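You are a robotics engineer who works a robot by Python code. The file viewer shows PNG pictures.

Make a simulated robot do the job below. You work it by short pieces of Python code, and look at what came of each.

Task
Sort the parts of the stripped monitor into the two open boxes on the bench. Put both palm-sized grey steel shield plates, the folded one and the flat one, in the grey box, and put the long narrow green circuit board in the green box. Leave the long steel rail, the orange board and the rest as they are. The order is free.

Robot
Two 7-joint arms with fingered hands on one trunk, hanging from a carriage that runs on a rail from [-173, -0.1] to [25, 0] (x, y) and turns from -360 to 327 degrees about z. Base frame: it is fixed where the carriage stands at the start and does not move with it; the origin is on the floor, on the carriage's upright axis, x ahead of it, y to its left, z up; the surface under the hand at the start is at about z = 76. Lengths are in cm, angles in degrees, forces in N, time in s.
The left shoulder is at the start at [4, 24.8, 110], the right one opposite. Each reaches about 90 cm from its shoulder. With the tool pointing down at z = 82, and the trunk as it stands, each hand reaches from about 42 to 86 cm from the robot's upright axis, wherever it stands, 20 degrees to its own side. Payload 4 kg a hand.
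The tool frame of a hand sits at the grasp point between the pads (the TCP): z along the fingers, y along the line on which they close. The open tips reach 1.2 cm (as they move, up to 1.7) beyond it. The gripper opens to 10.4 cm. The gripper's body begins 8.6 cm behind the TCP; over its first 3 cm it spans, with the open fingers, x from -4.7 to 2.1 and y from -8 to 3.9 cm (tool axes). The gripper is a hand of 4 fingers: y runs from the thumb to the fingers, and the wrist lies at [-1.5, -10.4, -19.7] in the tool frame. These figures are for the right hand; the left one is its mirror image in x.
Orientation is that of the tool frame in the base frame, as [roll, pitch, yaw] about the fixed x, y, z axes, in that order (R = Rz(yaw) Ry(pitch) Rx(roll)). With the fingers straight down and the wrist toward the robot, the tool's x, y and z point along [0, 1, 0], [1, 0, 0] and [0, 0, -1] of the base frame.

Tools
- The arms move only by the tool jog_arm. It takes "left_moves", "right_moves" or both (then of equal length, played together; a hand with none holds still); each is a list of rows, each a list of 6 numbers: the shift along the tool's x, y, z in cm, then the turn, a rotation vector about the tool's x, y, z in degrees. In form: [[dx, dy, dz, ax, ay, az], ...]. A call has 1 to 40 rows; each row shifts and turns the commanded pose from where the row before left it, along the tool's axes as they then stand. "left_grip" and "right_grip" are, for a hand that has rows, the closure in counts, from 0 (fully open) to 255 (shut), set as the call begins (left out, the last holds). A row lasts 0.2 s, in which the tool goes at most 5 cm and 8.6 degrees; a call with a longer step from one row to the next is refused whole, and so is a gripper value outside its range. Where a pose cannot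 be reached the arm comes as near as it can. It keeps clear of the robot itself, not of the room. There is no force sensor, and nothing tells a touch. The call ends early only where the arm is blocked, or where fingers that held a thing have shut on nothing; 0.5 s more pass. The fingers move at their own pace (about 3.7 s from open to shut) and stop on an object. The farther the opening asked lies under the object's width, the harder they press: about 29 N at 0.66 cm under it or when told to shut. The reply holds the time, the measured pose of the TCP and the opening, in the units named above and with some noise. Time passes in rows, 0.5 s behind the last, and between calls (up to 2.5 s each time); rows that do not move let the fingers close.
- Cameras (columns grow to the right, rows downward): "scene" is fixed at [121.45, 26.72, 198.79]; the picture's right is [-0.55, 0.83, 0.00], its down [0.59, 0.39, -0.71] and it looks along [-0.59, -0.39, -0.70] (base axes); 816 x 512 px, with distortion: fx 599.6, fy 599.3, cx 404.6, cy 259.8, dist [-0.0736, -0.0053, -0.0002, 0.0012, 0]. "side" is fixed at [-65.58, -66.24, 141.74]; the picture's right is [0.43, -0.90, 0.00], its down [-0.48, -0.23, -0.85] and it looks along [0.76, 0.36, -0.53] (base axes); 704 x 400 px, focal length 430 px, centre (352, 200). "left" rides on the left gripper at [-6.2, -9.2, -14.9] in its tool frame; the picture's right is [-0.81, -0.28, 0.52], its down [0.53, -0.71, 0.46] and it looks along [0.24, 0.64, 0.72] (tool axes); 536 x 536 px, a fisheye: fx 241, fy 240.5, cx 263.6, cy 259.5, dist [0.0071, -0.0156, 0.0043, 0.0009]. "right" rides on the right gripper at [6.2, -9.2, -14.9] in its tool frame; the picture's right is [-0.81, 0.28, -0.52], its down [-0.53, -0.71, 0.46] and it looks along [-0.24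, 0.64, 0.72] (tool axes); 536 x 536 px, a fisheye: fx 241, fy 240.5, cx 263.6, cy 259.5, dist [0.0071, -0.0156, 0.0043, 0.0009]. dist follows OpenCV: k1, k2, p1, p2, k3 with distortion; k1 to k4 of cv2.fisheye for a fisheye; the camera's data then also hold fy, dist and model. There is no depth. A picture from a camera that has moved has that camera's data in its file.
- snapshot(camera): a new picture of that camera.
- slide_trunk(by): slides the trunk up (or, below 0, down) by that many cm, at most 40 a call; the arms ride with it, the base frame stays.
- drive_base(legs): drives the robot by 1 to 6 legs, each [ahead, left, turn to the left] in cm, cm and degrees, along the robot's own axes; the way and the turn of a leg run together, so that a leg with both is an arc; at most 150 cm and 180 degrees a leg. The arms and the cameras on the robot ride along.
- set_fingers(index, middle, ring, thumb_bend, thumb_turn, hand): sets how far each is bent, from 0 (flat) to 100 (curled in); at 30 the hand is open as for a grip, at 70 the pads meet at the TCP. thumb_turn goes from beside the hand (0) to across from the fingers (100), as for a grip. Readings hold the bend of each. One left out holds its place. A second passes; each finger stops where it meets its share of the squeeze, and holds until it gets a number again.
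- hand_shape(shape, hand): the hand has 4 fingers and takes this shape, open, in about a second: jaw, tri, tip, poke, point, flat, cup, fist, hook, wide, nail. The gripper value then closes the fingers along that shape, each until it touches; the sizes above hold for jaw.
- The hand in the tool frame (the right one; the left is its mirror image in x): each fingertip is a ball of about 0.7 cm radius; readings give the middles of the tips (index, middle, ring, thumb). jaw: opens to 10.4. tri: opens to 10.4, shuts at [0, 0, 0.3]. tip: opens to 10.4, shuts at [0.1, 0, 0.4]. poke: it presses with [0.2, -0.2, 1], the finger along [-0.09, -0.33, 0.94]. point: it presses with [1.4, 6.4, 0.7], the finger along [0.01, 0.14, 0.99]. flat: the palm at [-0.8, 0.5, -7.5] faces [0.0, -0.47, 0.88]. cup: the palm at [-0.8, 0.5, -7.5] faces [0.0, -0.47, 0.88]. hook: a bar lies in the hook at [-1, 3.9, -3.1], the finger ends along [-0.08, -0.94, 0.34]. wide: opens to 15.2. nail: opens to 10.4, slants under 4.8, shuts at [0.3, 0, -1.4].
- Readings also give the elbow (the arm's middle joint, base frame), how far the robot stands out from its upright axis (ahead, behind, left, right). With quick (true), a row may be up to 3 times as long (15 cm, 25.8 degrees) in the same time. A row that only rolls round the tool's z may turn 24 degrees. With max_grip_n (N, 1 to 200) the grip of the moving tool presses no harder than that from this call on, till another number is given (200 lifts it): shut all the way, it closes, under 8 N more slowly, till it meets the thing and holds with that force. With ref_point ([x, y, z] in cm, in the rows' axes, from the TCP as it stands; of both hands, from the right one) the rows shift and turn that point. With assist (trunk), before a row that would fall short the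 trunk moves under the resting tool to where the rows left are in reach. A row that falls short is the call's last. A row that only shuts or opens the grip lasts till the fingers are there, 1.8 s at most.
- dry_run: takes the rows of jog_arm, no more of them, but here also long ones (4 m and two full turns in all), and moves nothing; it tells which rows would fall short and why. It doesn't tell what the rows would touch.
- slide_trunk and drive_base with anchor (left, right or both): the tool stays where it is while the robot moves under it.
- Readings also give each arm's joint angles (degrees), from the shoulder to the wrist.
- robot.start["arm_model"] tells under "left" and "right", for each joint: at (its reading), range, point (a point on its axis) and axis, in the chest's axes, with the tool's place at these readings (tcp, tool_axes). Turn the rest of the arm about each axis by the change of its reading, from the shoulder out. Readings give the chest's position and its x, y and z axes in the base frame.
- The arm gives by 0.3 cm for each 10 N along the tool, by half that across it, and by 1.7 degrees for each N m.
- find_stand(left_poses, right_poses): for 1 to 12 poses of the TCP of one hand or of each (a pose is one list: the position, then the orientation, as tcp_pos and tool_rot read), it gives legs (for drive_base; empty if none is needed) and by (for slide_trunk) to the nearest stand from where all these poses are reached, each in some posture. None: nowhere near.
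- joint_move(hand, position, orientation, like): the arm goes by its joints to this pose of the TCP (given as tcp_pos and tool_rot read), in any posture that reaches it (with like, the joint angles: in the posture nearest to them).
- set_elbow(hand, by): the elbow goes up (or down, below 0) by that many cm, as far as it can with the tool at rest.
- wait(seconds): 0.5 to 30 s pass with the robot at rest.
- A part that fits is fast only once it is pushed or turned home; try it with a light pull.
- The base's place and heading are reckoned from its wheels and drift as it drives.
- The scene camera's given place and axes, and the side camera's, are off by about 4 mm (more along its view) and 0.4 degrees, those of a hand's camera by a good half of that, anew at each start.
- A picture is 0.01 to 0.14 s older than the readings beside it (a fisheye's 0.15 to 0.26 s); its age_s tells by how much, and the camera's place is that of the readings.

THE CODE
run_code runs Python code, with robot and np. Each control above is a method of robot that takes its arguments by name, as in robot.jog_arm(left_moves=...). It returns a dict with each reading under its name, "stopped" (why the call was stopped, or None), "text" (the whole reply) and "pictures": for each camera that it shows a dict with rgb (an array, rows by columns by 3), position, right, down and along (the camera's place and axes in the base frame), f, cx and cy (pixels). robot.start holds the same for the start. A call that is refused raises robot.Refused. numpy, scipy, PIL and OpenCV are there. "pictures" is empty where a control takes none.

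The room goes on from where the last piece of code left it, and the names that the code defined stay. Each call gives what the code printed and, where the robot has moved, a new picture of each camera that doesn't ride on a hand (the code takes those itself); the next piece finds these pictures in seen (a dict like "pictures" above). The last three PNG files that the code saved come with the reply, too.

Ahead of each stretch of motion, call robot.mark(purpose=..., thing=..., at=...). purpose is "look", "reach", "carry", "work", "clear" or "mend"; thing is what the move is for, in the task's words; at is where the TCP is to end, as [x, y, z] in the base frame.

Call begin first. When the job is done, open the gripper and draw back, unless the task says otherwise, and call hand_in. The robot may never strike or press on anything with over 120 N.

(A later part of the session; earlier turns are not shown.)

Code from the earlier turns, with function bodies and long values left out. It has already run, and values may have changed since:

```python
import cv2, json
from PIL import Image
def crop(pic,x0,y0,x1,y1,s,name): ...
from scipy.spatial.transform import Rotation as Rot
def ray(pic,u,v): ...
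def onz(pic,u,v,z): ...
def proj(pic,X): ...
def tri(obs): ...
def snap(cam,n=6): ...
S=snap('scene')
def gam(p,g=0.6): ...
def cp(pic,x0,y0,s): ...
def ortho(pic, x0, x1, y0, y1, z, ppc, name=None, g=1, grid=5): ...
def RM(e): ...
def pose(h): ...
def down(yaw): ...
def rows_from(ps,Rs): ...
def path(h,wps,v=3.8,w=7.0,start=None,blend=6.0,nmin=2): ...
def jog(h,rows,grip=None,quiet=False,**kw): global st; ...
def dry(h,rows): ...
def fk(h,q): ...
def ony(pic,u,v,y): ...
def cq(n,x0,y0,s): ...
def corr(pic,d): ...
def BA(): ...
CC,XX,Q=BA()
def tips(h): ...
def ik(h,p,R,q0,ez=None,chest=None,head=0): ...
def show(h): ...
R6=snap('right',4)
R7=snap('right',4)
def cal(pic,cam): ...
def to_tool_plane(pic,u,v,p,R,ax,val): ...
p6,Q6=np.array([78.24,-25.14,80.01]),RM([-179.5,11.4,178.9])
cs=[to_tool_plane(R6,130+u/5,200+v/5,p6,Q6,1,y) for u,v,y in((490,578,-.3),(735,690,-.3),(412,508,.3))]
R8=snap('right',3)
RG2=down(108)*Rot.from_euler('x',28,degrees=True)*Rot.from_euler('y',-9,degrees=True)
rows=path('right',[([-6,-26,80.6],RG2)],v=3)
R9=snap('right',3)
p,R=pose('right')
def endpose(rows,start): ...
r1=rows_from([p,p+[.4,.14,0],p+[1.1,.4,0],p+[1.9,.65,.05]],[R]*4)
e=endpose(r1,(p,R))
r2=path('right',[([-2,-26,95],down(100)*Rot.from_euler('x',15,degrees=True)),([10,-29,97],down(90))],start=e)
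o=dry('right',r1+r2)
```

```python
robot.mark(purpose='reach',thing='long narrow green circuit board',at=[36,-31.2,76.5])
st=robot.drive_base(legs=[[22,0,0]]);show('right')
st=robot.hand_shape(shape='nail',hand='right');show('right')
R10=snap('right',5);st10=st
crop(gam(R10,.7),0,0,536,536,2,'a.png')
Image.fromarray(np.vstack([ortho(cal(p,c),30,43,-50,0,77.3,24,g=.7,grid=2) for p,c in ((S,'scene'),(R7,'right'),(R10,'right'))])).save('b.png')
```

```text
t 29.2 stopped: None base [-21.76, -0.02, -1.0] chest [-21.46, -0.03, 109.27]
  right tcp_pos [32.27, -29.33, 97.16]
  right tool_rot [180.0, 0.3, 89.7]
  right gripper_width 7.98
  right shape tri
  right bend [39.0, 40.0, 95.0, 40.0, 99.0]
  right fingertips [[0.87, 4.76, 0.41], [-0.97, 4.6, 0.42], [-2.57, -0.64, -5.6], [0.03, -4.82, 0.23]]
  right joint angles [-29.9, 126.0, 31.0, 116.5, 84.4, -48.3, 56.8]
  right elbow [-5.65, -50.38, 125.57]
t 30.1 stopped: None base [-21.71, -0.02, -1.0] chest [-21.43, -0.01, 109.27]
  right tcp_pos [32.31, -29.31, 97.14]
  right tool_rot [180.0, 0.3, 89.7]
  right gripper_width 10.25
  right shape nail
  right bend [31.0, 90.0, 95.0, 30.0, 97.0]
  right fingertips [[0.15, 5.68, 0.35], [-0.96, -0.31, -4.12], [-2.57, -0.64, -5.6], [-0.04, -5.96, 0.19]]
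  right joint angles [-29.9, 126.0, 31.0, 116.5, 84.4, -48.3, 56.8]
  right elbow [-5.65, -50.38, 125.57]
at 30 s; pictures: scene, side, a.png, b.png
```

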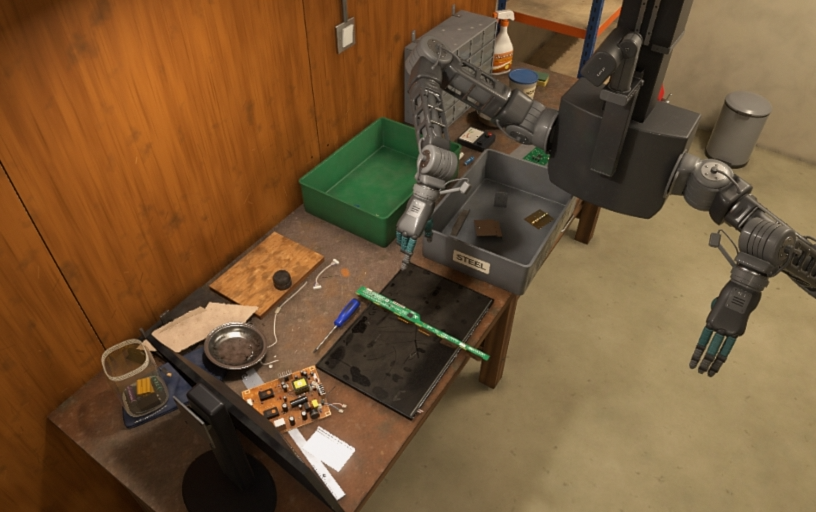

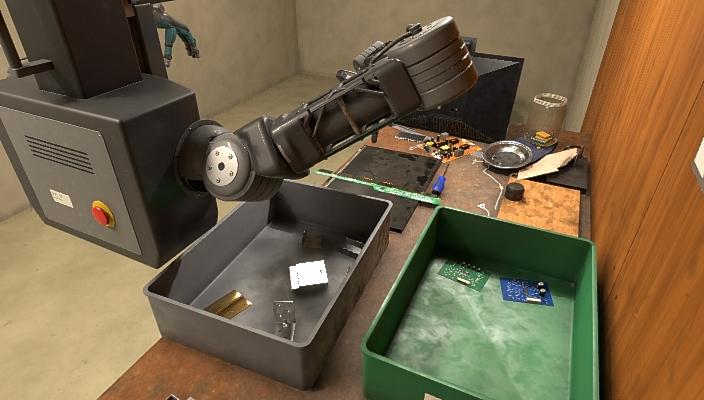

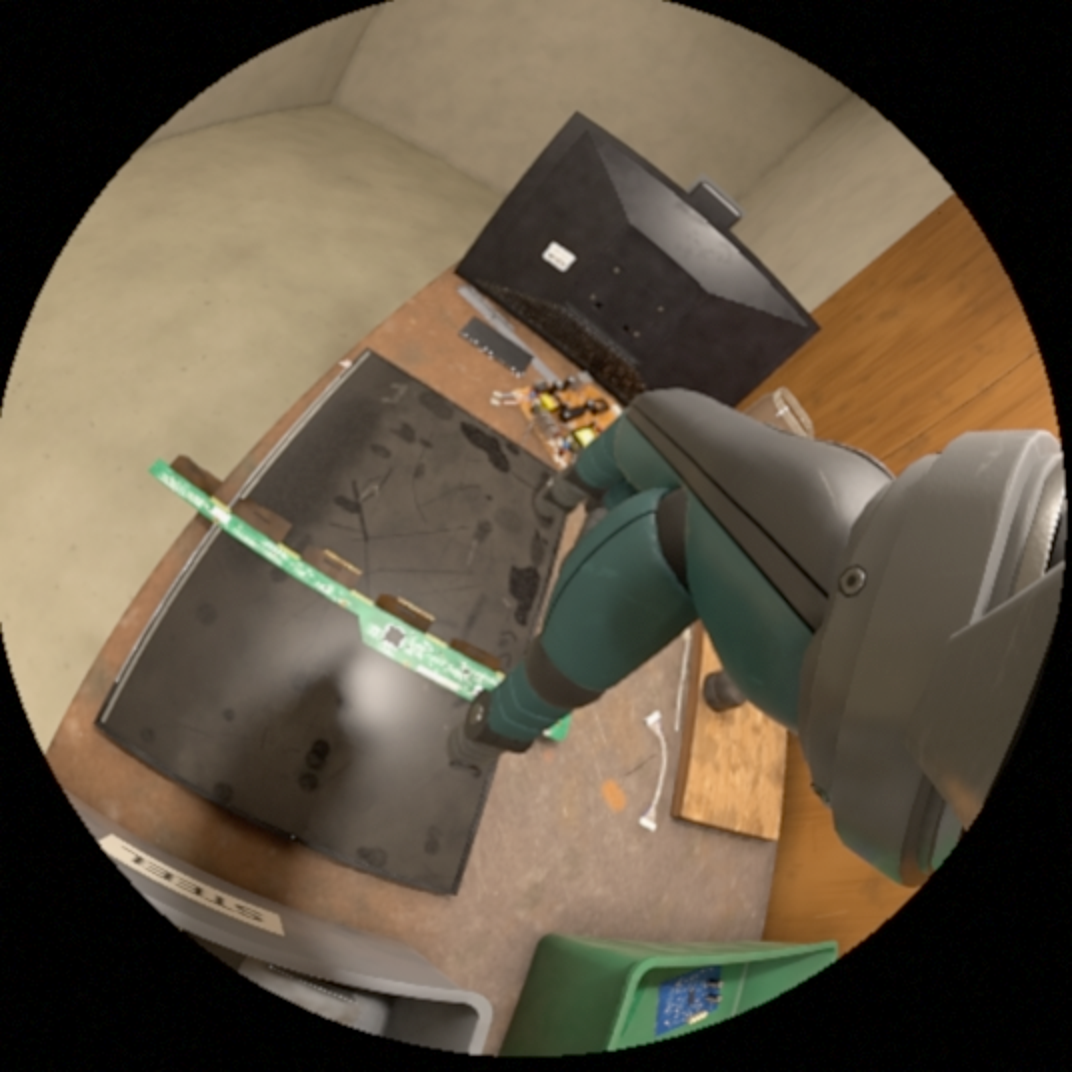

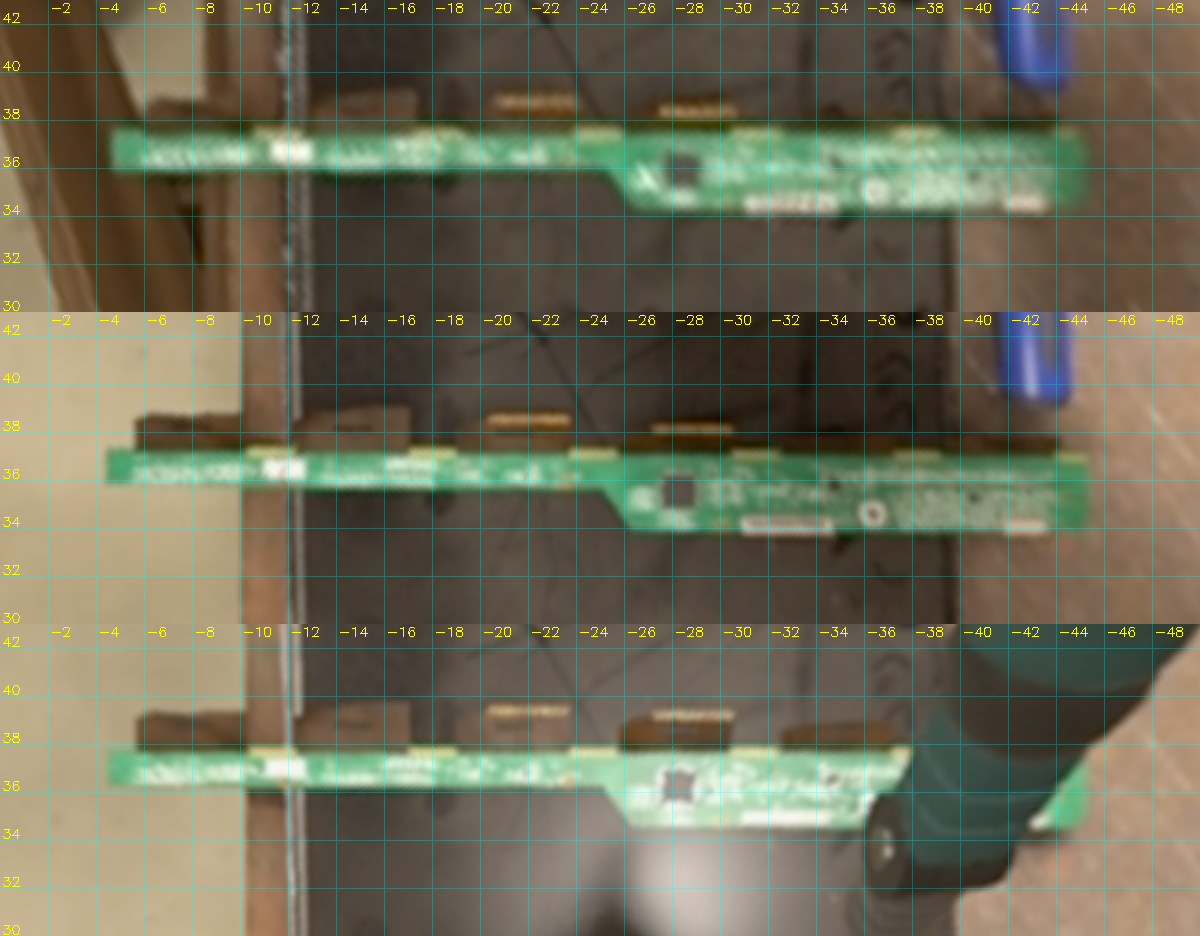

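```python
rows=path('right',[([36,-31.6,81.5],down(89.7))],v=1.7)
dry('right',rows+[[0,0,3,0,0,0]]*2)
jog('right',rows,grip=148);print(tips('right'))
R11=snap('right',5);st11=st;S11=snap('scene',4);D11=snap('side',4);L11=snap('left',4)
crop(gam(R11,.6),150,220,350,420,5.4,'a.png')
Image.fromarray(np.vstack([ortho(cal(p,c),31,42,-40,-16,77.3,45,g=.7,grid=1) for p,c in ((R10,'right'),(R11,'right'))])).save('b.png')
crop(gam(S11,.6),370,270,430,335,14,'c.png')
```

```text
14 every row is in reach
right fingertips at the last pose, as now bent (base frame): [[41.7, -31.4, 75.2], [35.6, -32.5, 79.7], [35.2, -34.0, 81.1], [30.1, -31.4, 75.3]]
t 33.0 stopped: None base [-21.71, -0.02, -1.0] chest [-21.43, -0.01, 109.27]
  right tcp_pos [36.0, -31.28, 81.41]
  right tool_rot [180.0, 0.3, 89.8]
  right gripper_width 4.37
  right shape nail
  right bend [62.0, 93.0, 95.0, 41.0, 100.0]
  right fingertips [[0.11, 2.92, -1.4], [-0.84, -0.28, -4.68], [-2.57, -0.64, -5.6], [0.1, -2.9, -1.47]]
  right joint angles [-52.8, 130.5, 28.9, 107.7, 61.5, -33.3, 72.8]
  right elbow [0.75, -48.89, 120.55]
  ! right joints allow a turn about the tool's z of [70.0, -10.0]
[[ 38.92 -31.17  82.81]
 [ 35.72 -32.09  86.09]
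 [ 35.35 -33.82  87.02]
 [ 33.1  -31.16  82.88]]
at 33 s; pictures: scene, side, a.png, b.png, c.png
```

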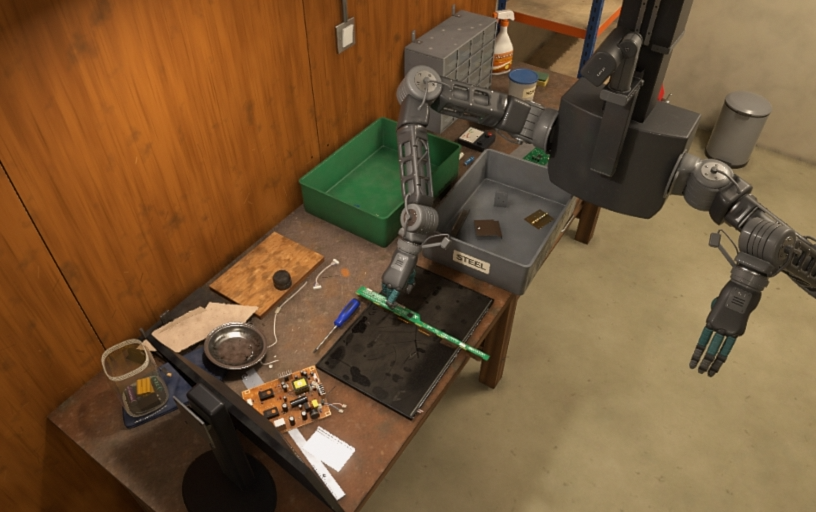

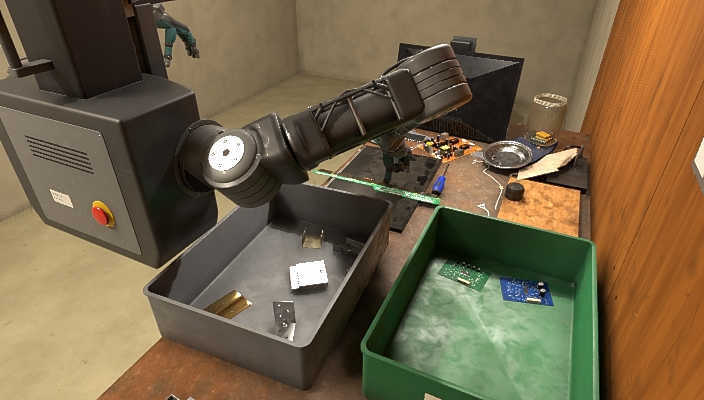

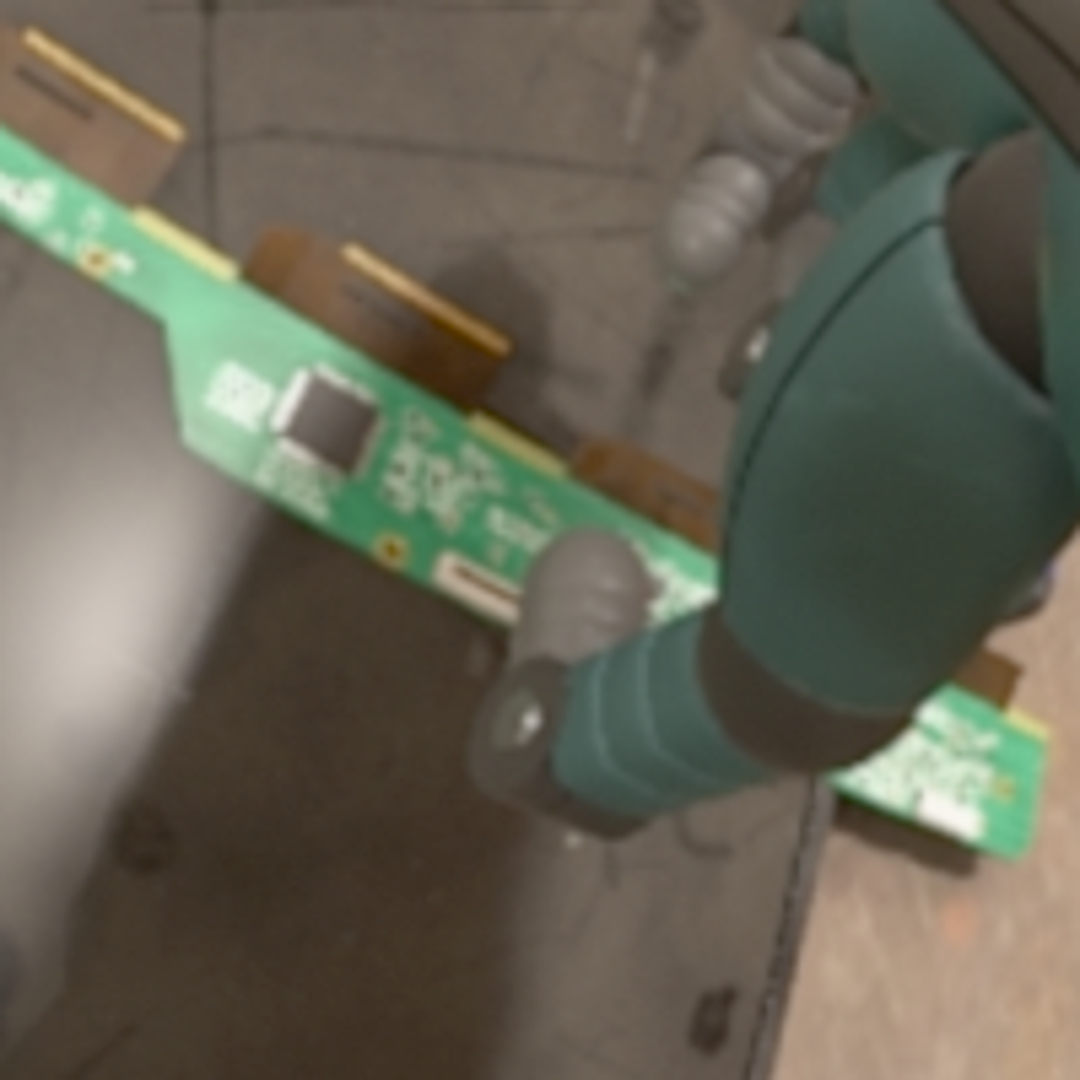

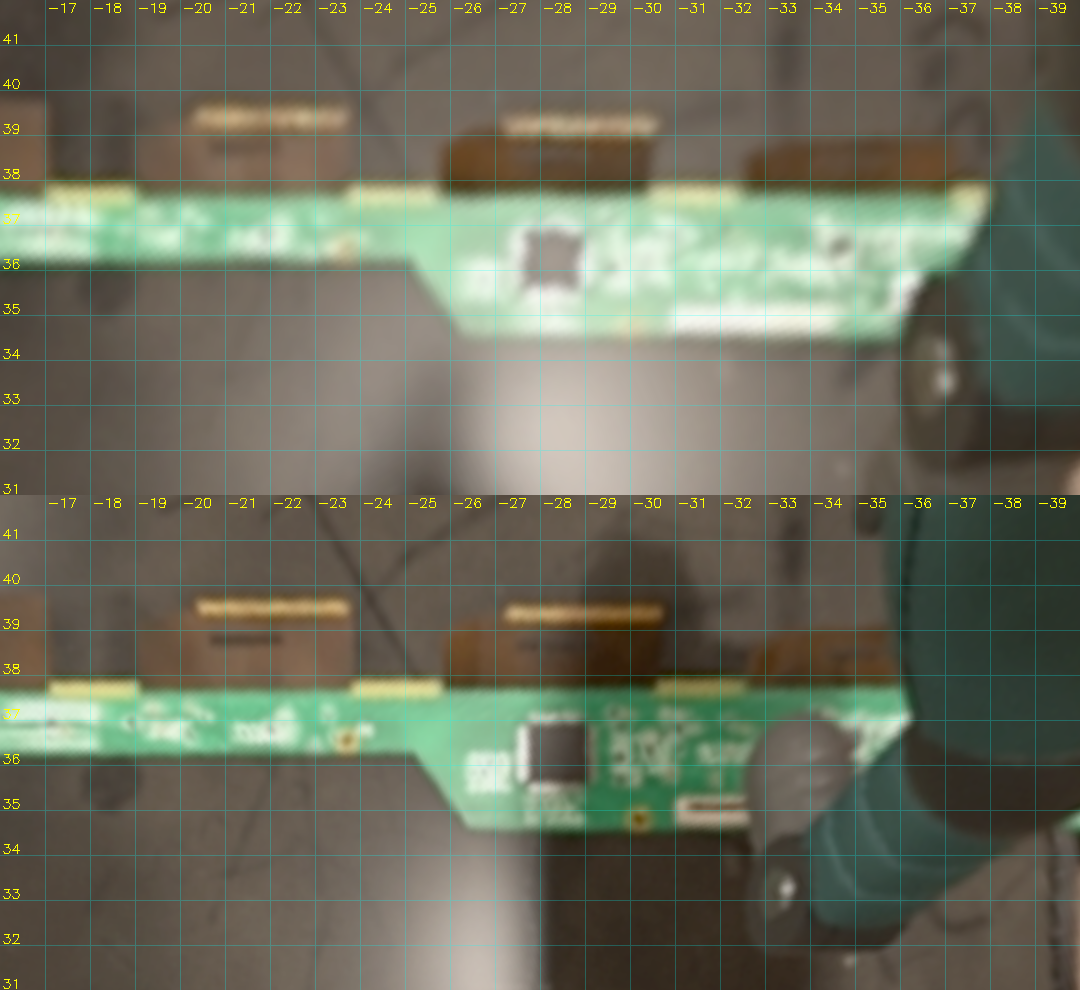

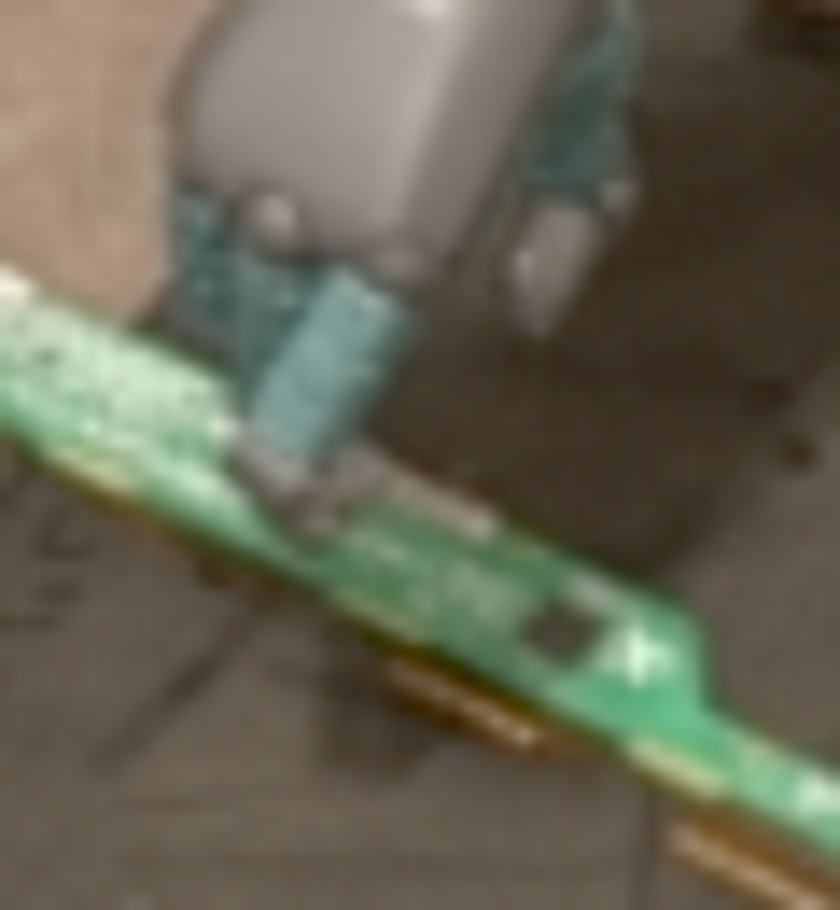

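```python
def sweep(pa,pb,box,zs,ppc=15):
    out=[]
    for z in zs:
        A=[]
        for p in(pa,pb):
            x0,x1,y0,y1=box
            xs=np.arange(x0,x1,1/ppc);ys=np.arange(y0,y1,1/ppc)
            X=np.stack(list(np.meshgrid(xs,ys,indexing='ij'))+[np.full((len(xs),len(ys)),z)],-1)
            uv=proj(p,X.reshape(-1,3)).reshape(len(xs),len(ys),2).astype(np.float32)
            im=cv2.remap(p['rgb'].astype(np.float32),uv[...,0],uv[...,1],cv2.INTER_CUBIC)
            g=(im[...,1]-im[...,0]).ravel();A.append((g-g.mean())/g.std())
        out.append(np.mean(A[0]*A[1]))
    return zs[int(np.argmax(out))],max(out)
zs=np.arange(76,78.6,.05)
for box in((34,40,-10,-2),(34,40,-20,-10),(33,40,-30,-20)):
    print(box,sweep(cal(R10,'right'),cal(R11,'right'),box,zs),sweep(cal(S,'scene'),cal(R11,'right'),box,zs),sweep(cal(R7,'right'),cal(R11,'right'),box,zs))
crop(gam(D11,.5),365,125,435,200,13,'a.png')
print(proj(L11,[36,-31,83]))
print((proj(cal(R11,'right'),tips('right'))+.5-[150,220])*5.4,(proj(cal(S11,'scene'),tips('right'))+.5-[370,270])*14)
crop(gam(R11,.6),235,235,315,345,10,'b.png')
```

```text
(34, 40, -10, -2) (np.float64(77.14999999999993), np.float32(0.9875934)) (np.float64(77.49999999999991), np.float32(0.93377846)) (np.float64(77.6999999999999), np.float32(0.94044524))
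(34, 40, -20, -10) (np.float64(77.19999999999993), np.float32(0.9807471)) (np.float64(77.49999999999991), np.float32(0.9306328)) (np.float64(77.7999999999999), np.float32(0.9338107))
(33, 40, -30, -20) (np.float64(77.39999999999992), np.float32(0.9755399)) (np.float64(77.54999999999991), np.float32(0.9222295)) (np.float64(77.94999999999989), np.float32(0.9476441))
[[547.46 156.44]]
[[ 694.95  250.4 ]
 [ 850.61  370.24]
 [1004.52  436.69]
 [ 584.31  594.06]] [[348.65 481.66]
 [404.33 231.57]
 [337.11 146.14]
 [525.5  283.23]]
at 33 s; pictures: a.png, b.png
```

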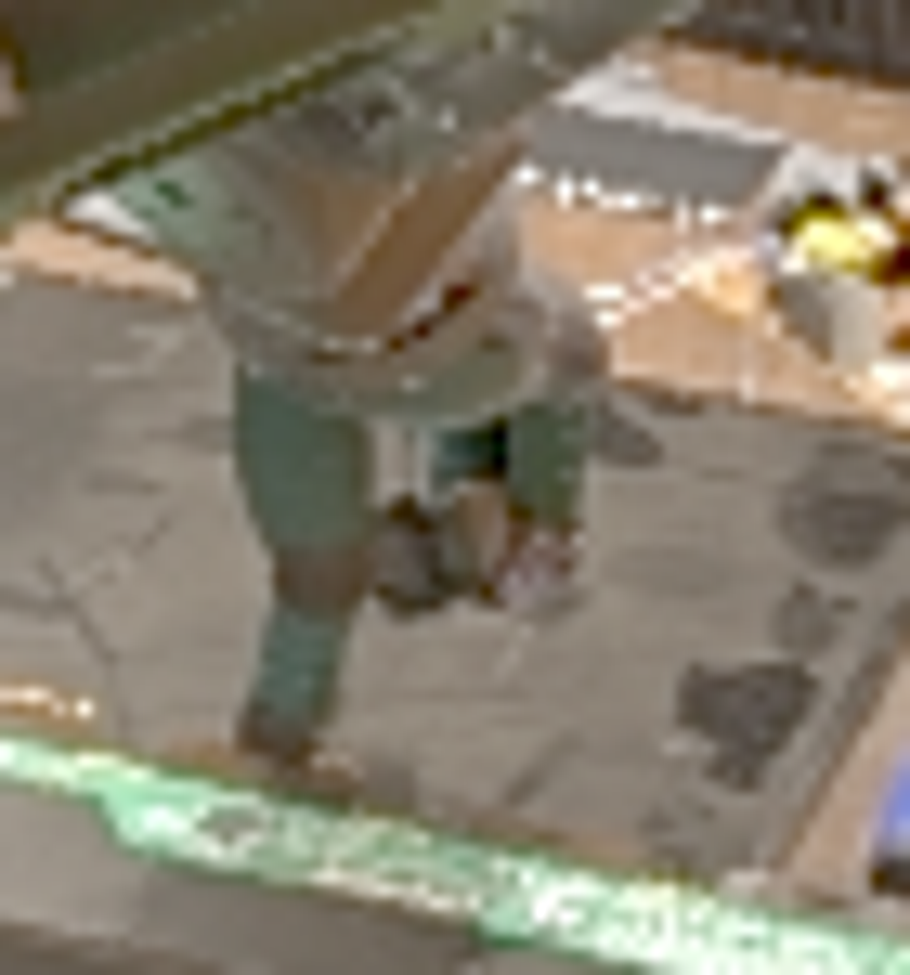

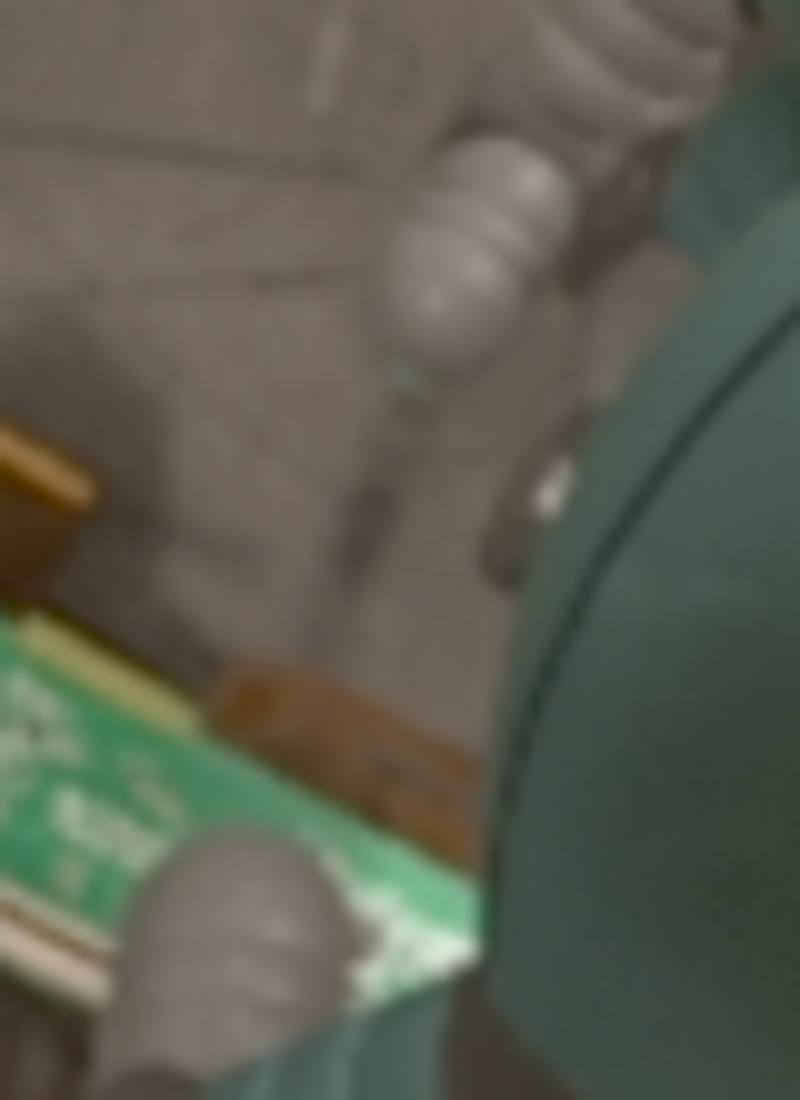

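```python
rows=path('right',[([36.1,-31.55,76.4],None)],v=1.6)
o=dry('right',rows)
jog('right',rows);print(tips('right'))
R12=snap('right',4)
crop(gam(R12,.6),200,220,330,380,6.5,'a.png')
```

```text
6 every row is in reach
right fingertips at the last pose, as now bent (base frame): [[39.0, -31.6, 77.9], [35.8, -32.6, 81.2], [35.3, -34.2, 82.1], [33.2, -31.6, 78.0]]
t 34.4 stopped: None base [-21.71, -0.02, -1.0] chest [-21.41, -0.03, 109.28]
  right tcp_pos [36.26, -31.81, 76.71]
  right tool_rot [179.9, 0.3, 89.7]
  right gripper_width 4.34
  right shape nail
  right bend [64.0, 93.0, 95.0, 41.0, 100.0]
  right fingertips [[0.14, 2.84, -1.42], [-0.84, -0.28, -4.68], [-2.57, -0.64, -5.6], [0.1, -2.9, -1.47]]
  right joint angles [-61.1, 131.1, 30.9, 104.5, 52.4, -31.3, 79.7]
  right elbow [2.75, -48.82, 117.56]
  ! right joints allow a turn about the tool's z of [50.0, -20.0]
[[ 39.1  -31.68  78.13]
 [ 35.97 -32.62  81.39]
 [ 35.6  -34.35  82.32]
 [ 33.36 -31.69  78.17]]
at 34 s; pictures: scene, side, a.png
```

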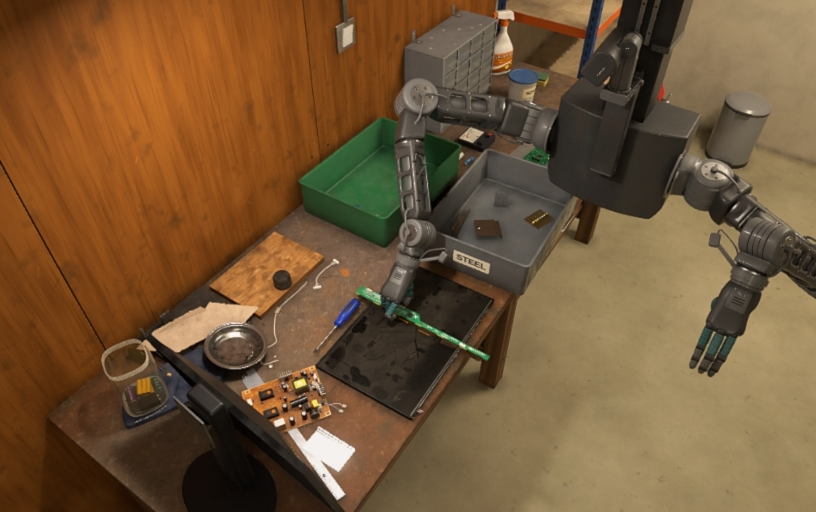

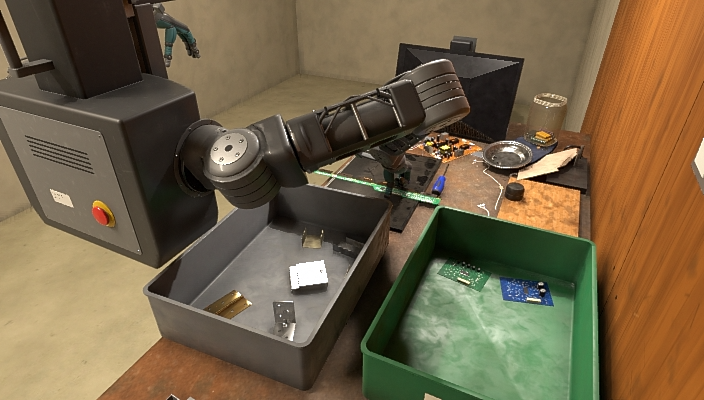

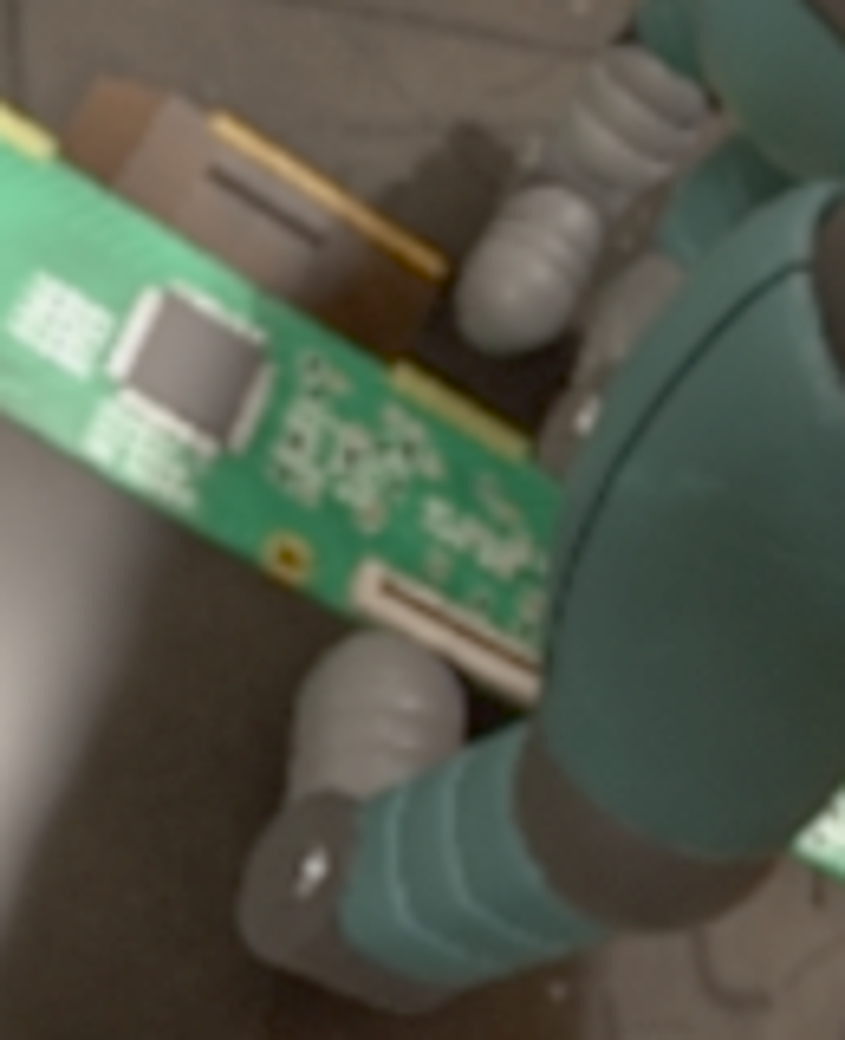

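```python
jog('right',[[0]*6],grip=255,max_grip_n=5);print(tips('right'))
R13=snap('right',3)
crop(gam(R13,.6),200,220,330,380,6.5,'a.png')
if 1.5<st['right_gripper_width']<3.6:
    robot.mark(purpose='carry',thing='long narrow green circuit board',at=[-9.5,-68.5,76.5])
    jog('right',[[0,0,-0.8,0,0,0]]*4);print(tips('right'))
    R14=snap('right',3);D14=snap('side',3)
    crop(gam(R14,.6),0,100,440,500,2.5,'b.png');crop(gam(D14,.7),300,130,460,220,7,'c.png')
```

```text
t 36.3 stopped: None base [-21.71, -0.02, -1.0] chest [-21.42, -0.04, 109.27]
  right tcp_pos [36.31, -31.62, 76.71]
  right tool_rot [179.9, -0.2, 89.7]
  right gripper_width 2.53
  right shape nail
  right bend [72.0, 96.0, 98.0, 49.0, 100.0]
  right fingertips [[0.34, 1.62, -1.31], [-0.94, -0.26, -5.18], [-2.49, -0.71, -5.93], [0.19, -2.56, -1.4]]
  right joint angles [-61.0, 130.9, 30.8, 104.6, 52.8, -30.9, 79.4]
  right elbow [2.47, -48.85, 117.82]
  ! right joints allow a turn about the tool's z of [50.0, -20.0]
[[ 37.93 -31.29  78.02]
 [ 36.04 -32.58  81.89]
 [ 35.58 -34.13  82.63]
 [ 33.75 -31.42  78.11]]
t 37.5 stopped: None base [-21.71, -0.02, -1.0] chest [-21.43, -0.02, 109.27]
  right tcp_pos [36.0, -31.77, 79.8]
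  right tool_rot [180.0, -0.1, 89.7]
  right gripper_width 2.49
  right shape nail
  right bend [72.0, 99.0, 100.0, 49.0, 100.0]
  right fingertips [[0.34, 1.62, -1.31], [-0.89, -0.21, -5.58], [-2.45, -0.63, -6.44], [0.19, -2.56, -1.4]]
  right joint angles [-55.3, 130.2, 29.1, 106.7, 58.7, -32.0, 74.7]
  right elbow [1.28, -49.05, 119.52]
  ! right joints allow a turn about the tool's z of [70.0, -10.0]
[[ 37.62 -31.44  81.11]
 [ 35.79 -32.67  85.38]
 [ 35.36 -34.23  86.24]
 [ 33.44 -31.57  81.2 ]]
at 38 s; pictures: scene, side, a.png, b.png, c.png
```

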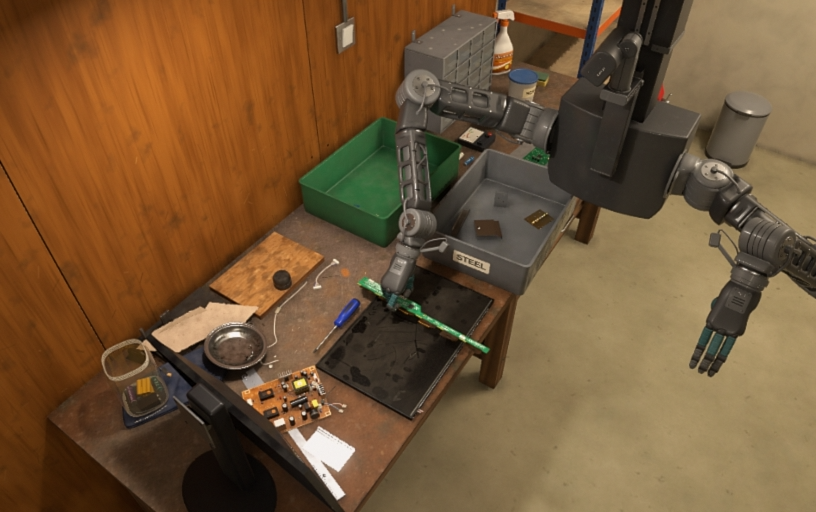

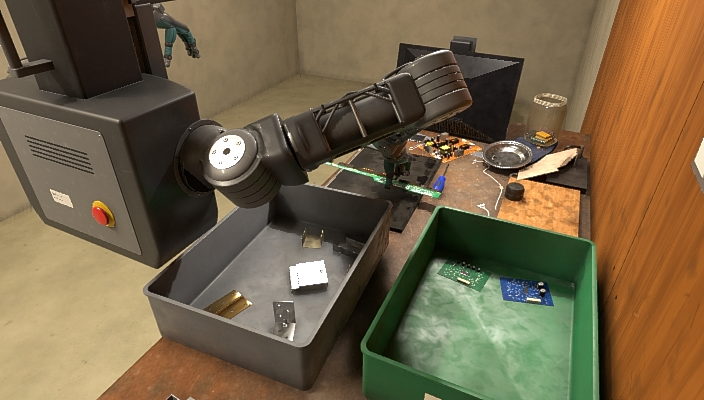

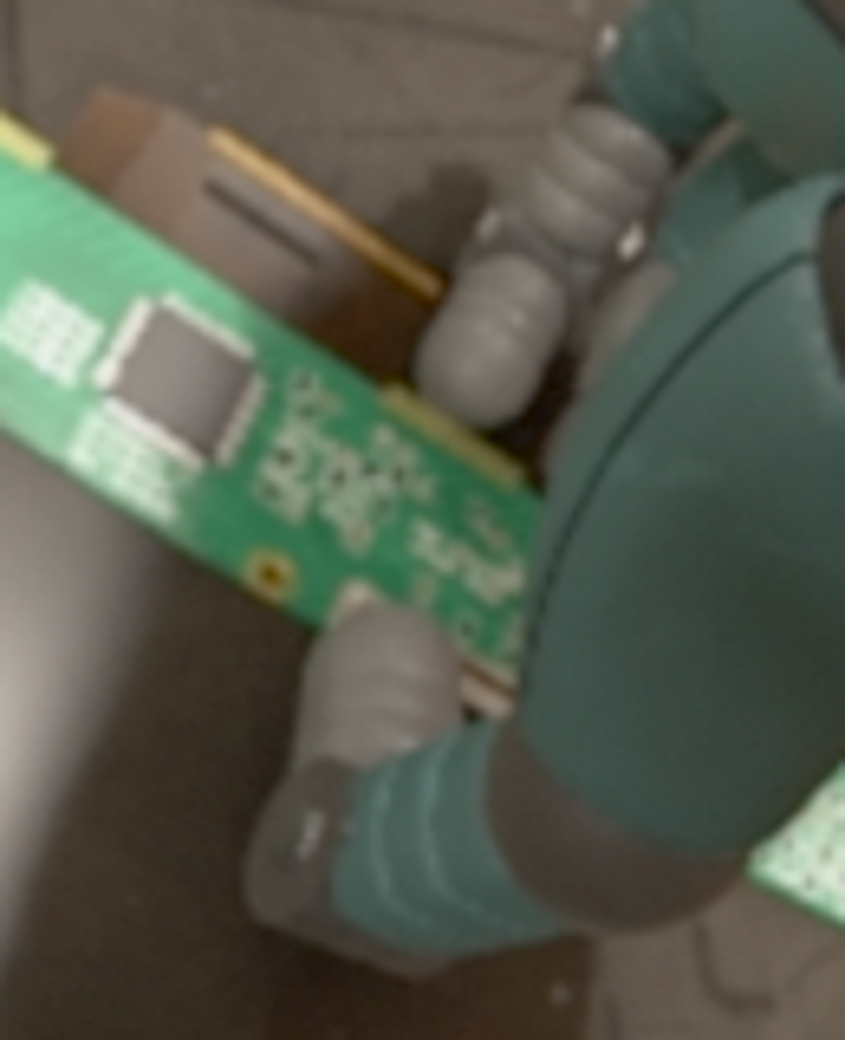

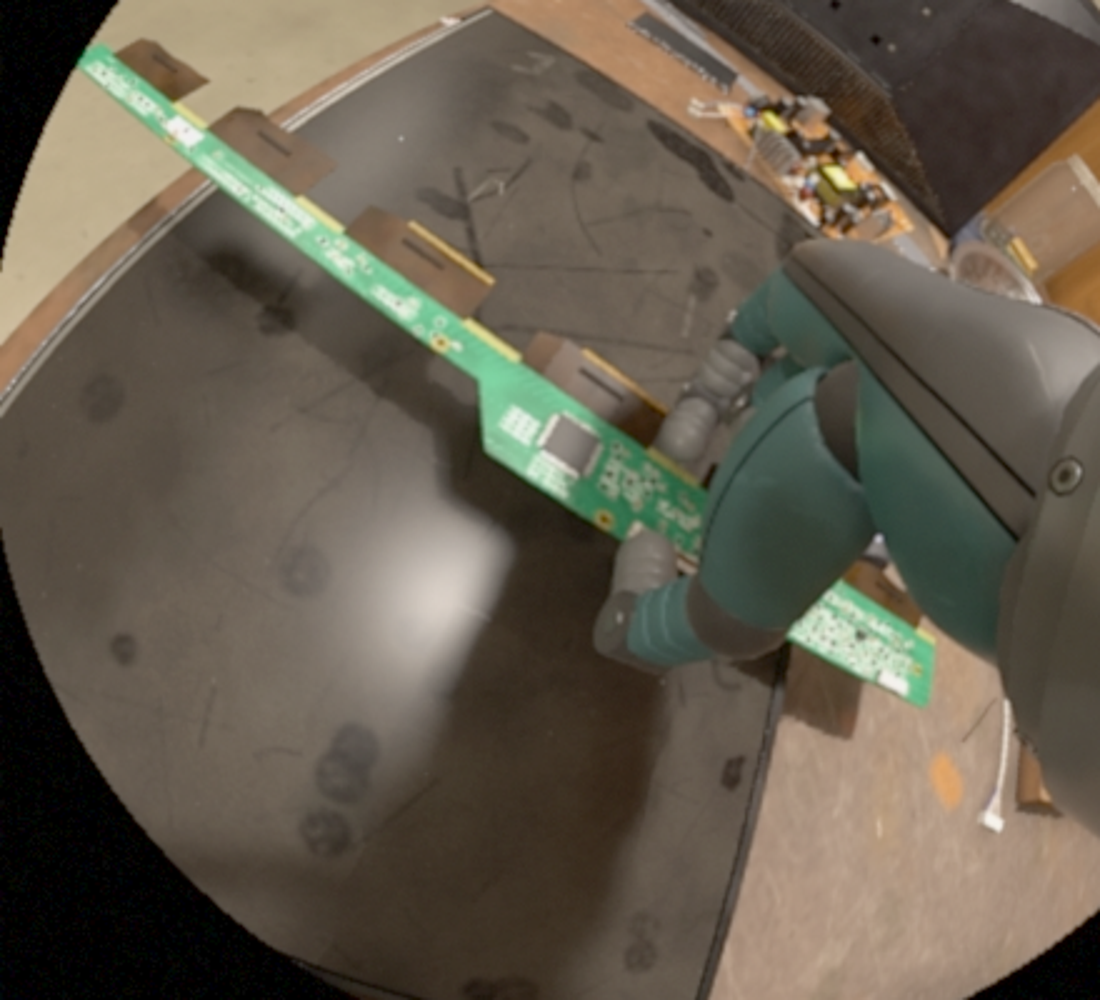

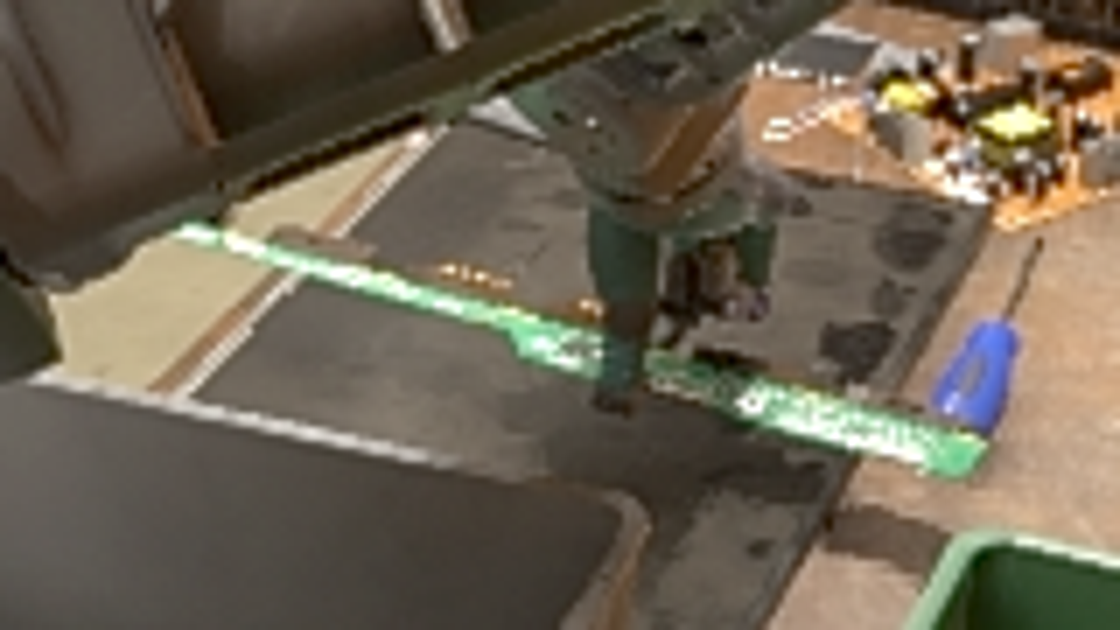

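```python
p,R=pose('right')
bc=[to_tool_plane(R14,u/2.5-.5,100+v/2.5-.5,p,R,2,-0.62) for u,v in((97,43),(76,66),(925,707),(937,637))]
print(np.array(bc))
rows=path('right',[([32,-38,94],down(84)),([-9.3,-68.4,93],down(32))],v=2.6,w=4,blend=9)
dry('right',rows)
o=dry('right',path('right',[([32,-38,94],down(84)),([-9.3,-68.4,93],down(32)),([-9.3,-68.4,75.7],None)],v=4.5))
if 'every row' in o['text']: jog('right',rows)
R15=snap('right',3);D15=snap('side',3);S15=snap('scene',3);st15=st
crop(gam(R15,.7),0,0,536,536,2,'a.png')
Image.fromarray(np.hstack([ortho(cal(p,c),-30,22,-86,-45,88.2,13,g=.7,grid=5) for p,c in ((S15,'scene'),(D15,'side'),(R15,'right'))])).save('b.png')
```

```text
[[ 27.71   2.45  -0.62]
 [ 26.97   0.98  -0.62]
 [-12.99  -2.58  -0.62]
 [-13.39   0.56  -0.62]]
28 every row is in reach
right fingertips at the last pose, as now bent (base frame): [[-8.1, -69.6, 94.2], [-10.1, -68.7, 98.5], [-11.6, -69.2, 99.3], [-10.4, -66.2, 94.3]]
21 every row is in reach
right fingertips at the last pose, as now bent (base frame): [[-8.1, -69.6, 76.9], [-10.1, -68.7, 81.2], [-11.6, -69.2, 82.0], [-10.4, -66.2, 77.0]]
t 41.5 stopped: stopped in row 17 (right hand): the arm was blocked; the commanded pose is now the measured one base [-21.71, -0.02, -1.0] chest [-21.43, -0.04, 109.23]
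  right tcp_pos [16.12, -49.92, 94.03]
  right tool_rot [179.5, 0.1, 64.0]
  right gripper_width 2.48
  right shape nail
  right bend [72.0, 100.0, 100.0, 48.0, 100.0]
  right fingertips [[0.34, 1.62, -1.31], [-0.92, -0.26, -5.79], [-2.5, -0.48, -6.41], [0.15, -2.56, -1.35]]
  right joint angles [-20.0, 55.5, 46.3, 133.4, 52.5, -97.4, 34.5]
  right elbow [-22.04, -53.04, 92.8]
  ! right joints allow a turn about the tool's z of [120.0, -210.0]
  ! stopped in row 17 (right hand) the arm was blocked; the commanded pose is now the measured one
at 41 s; pictures: scene, side, a.png, b.png
```

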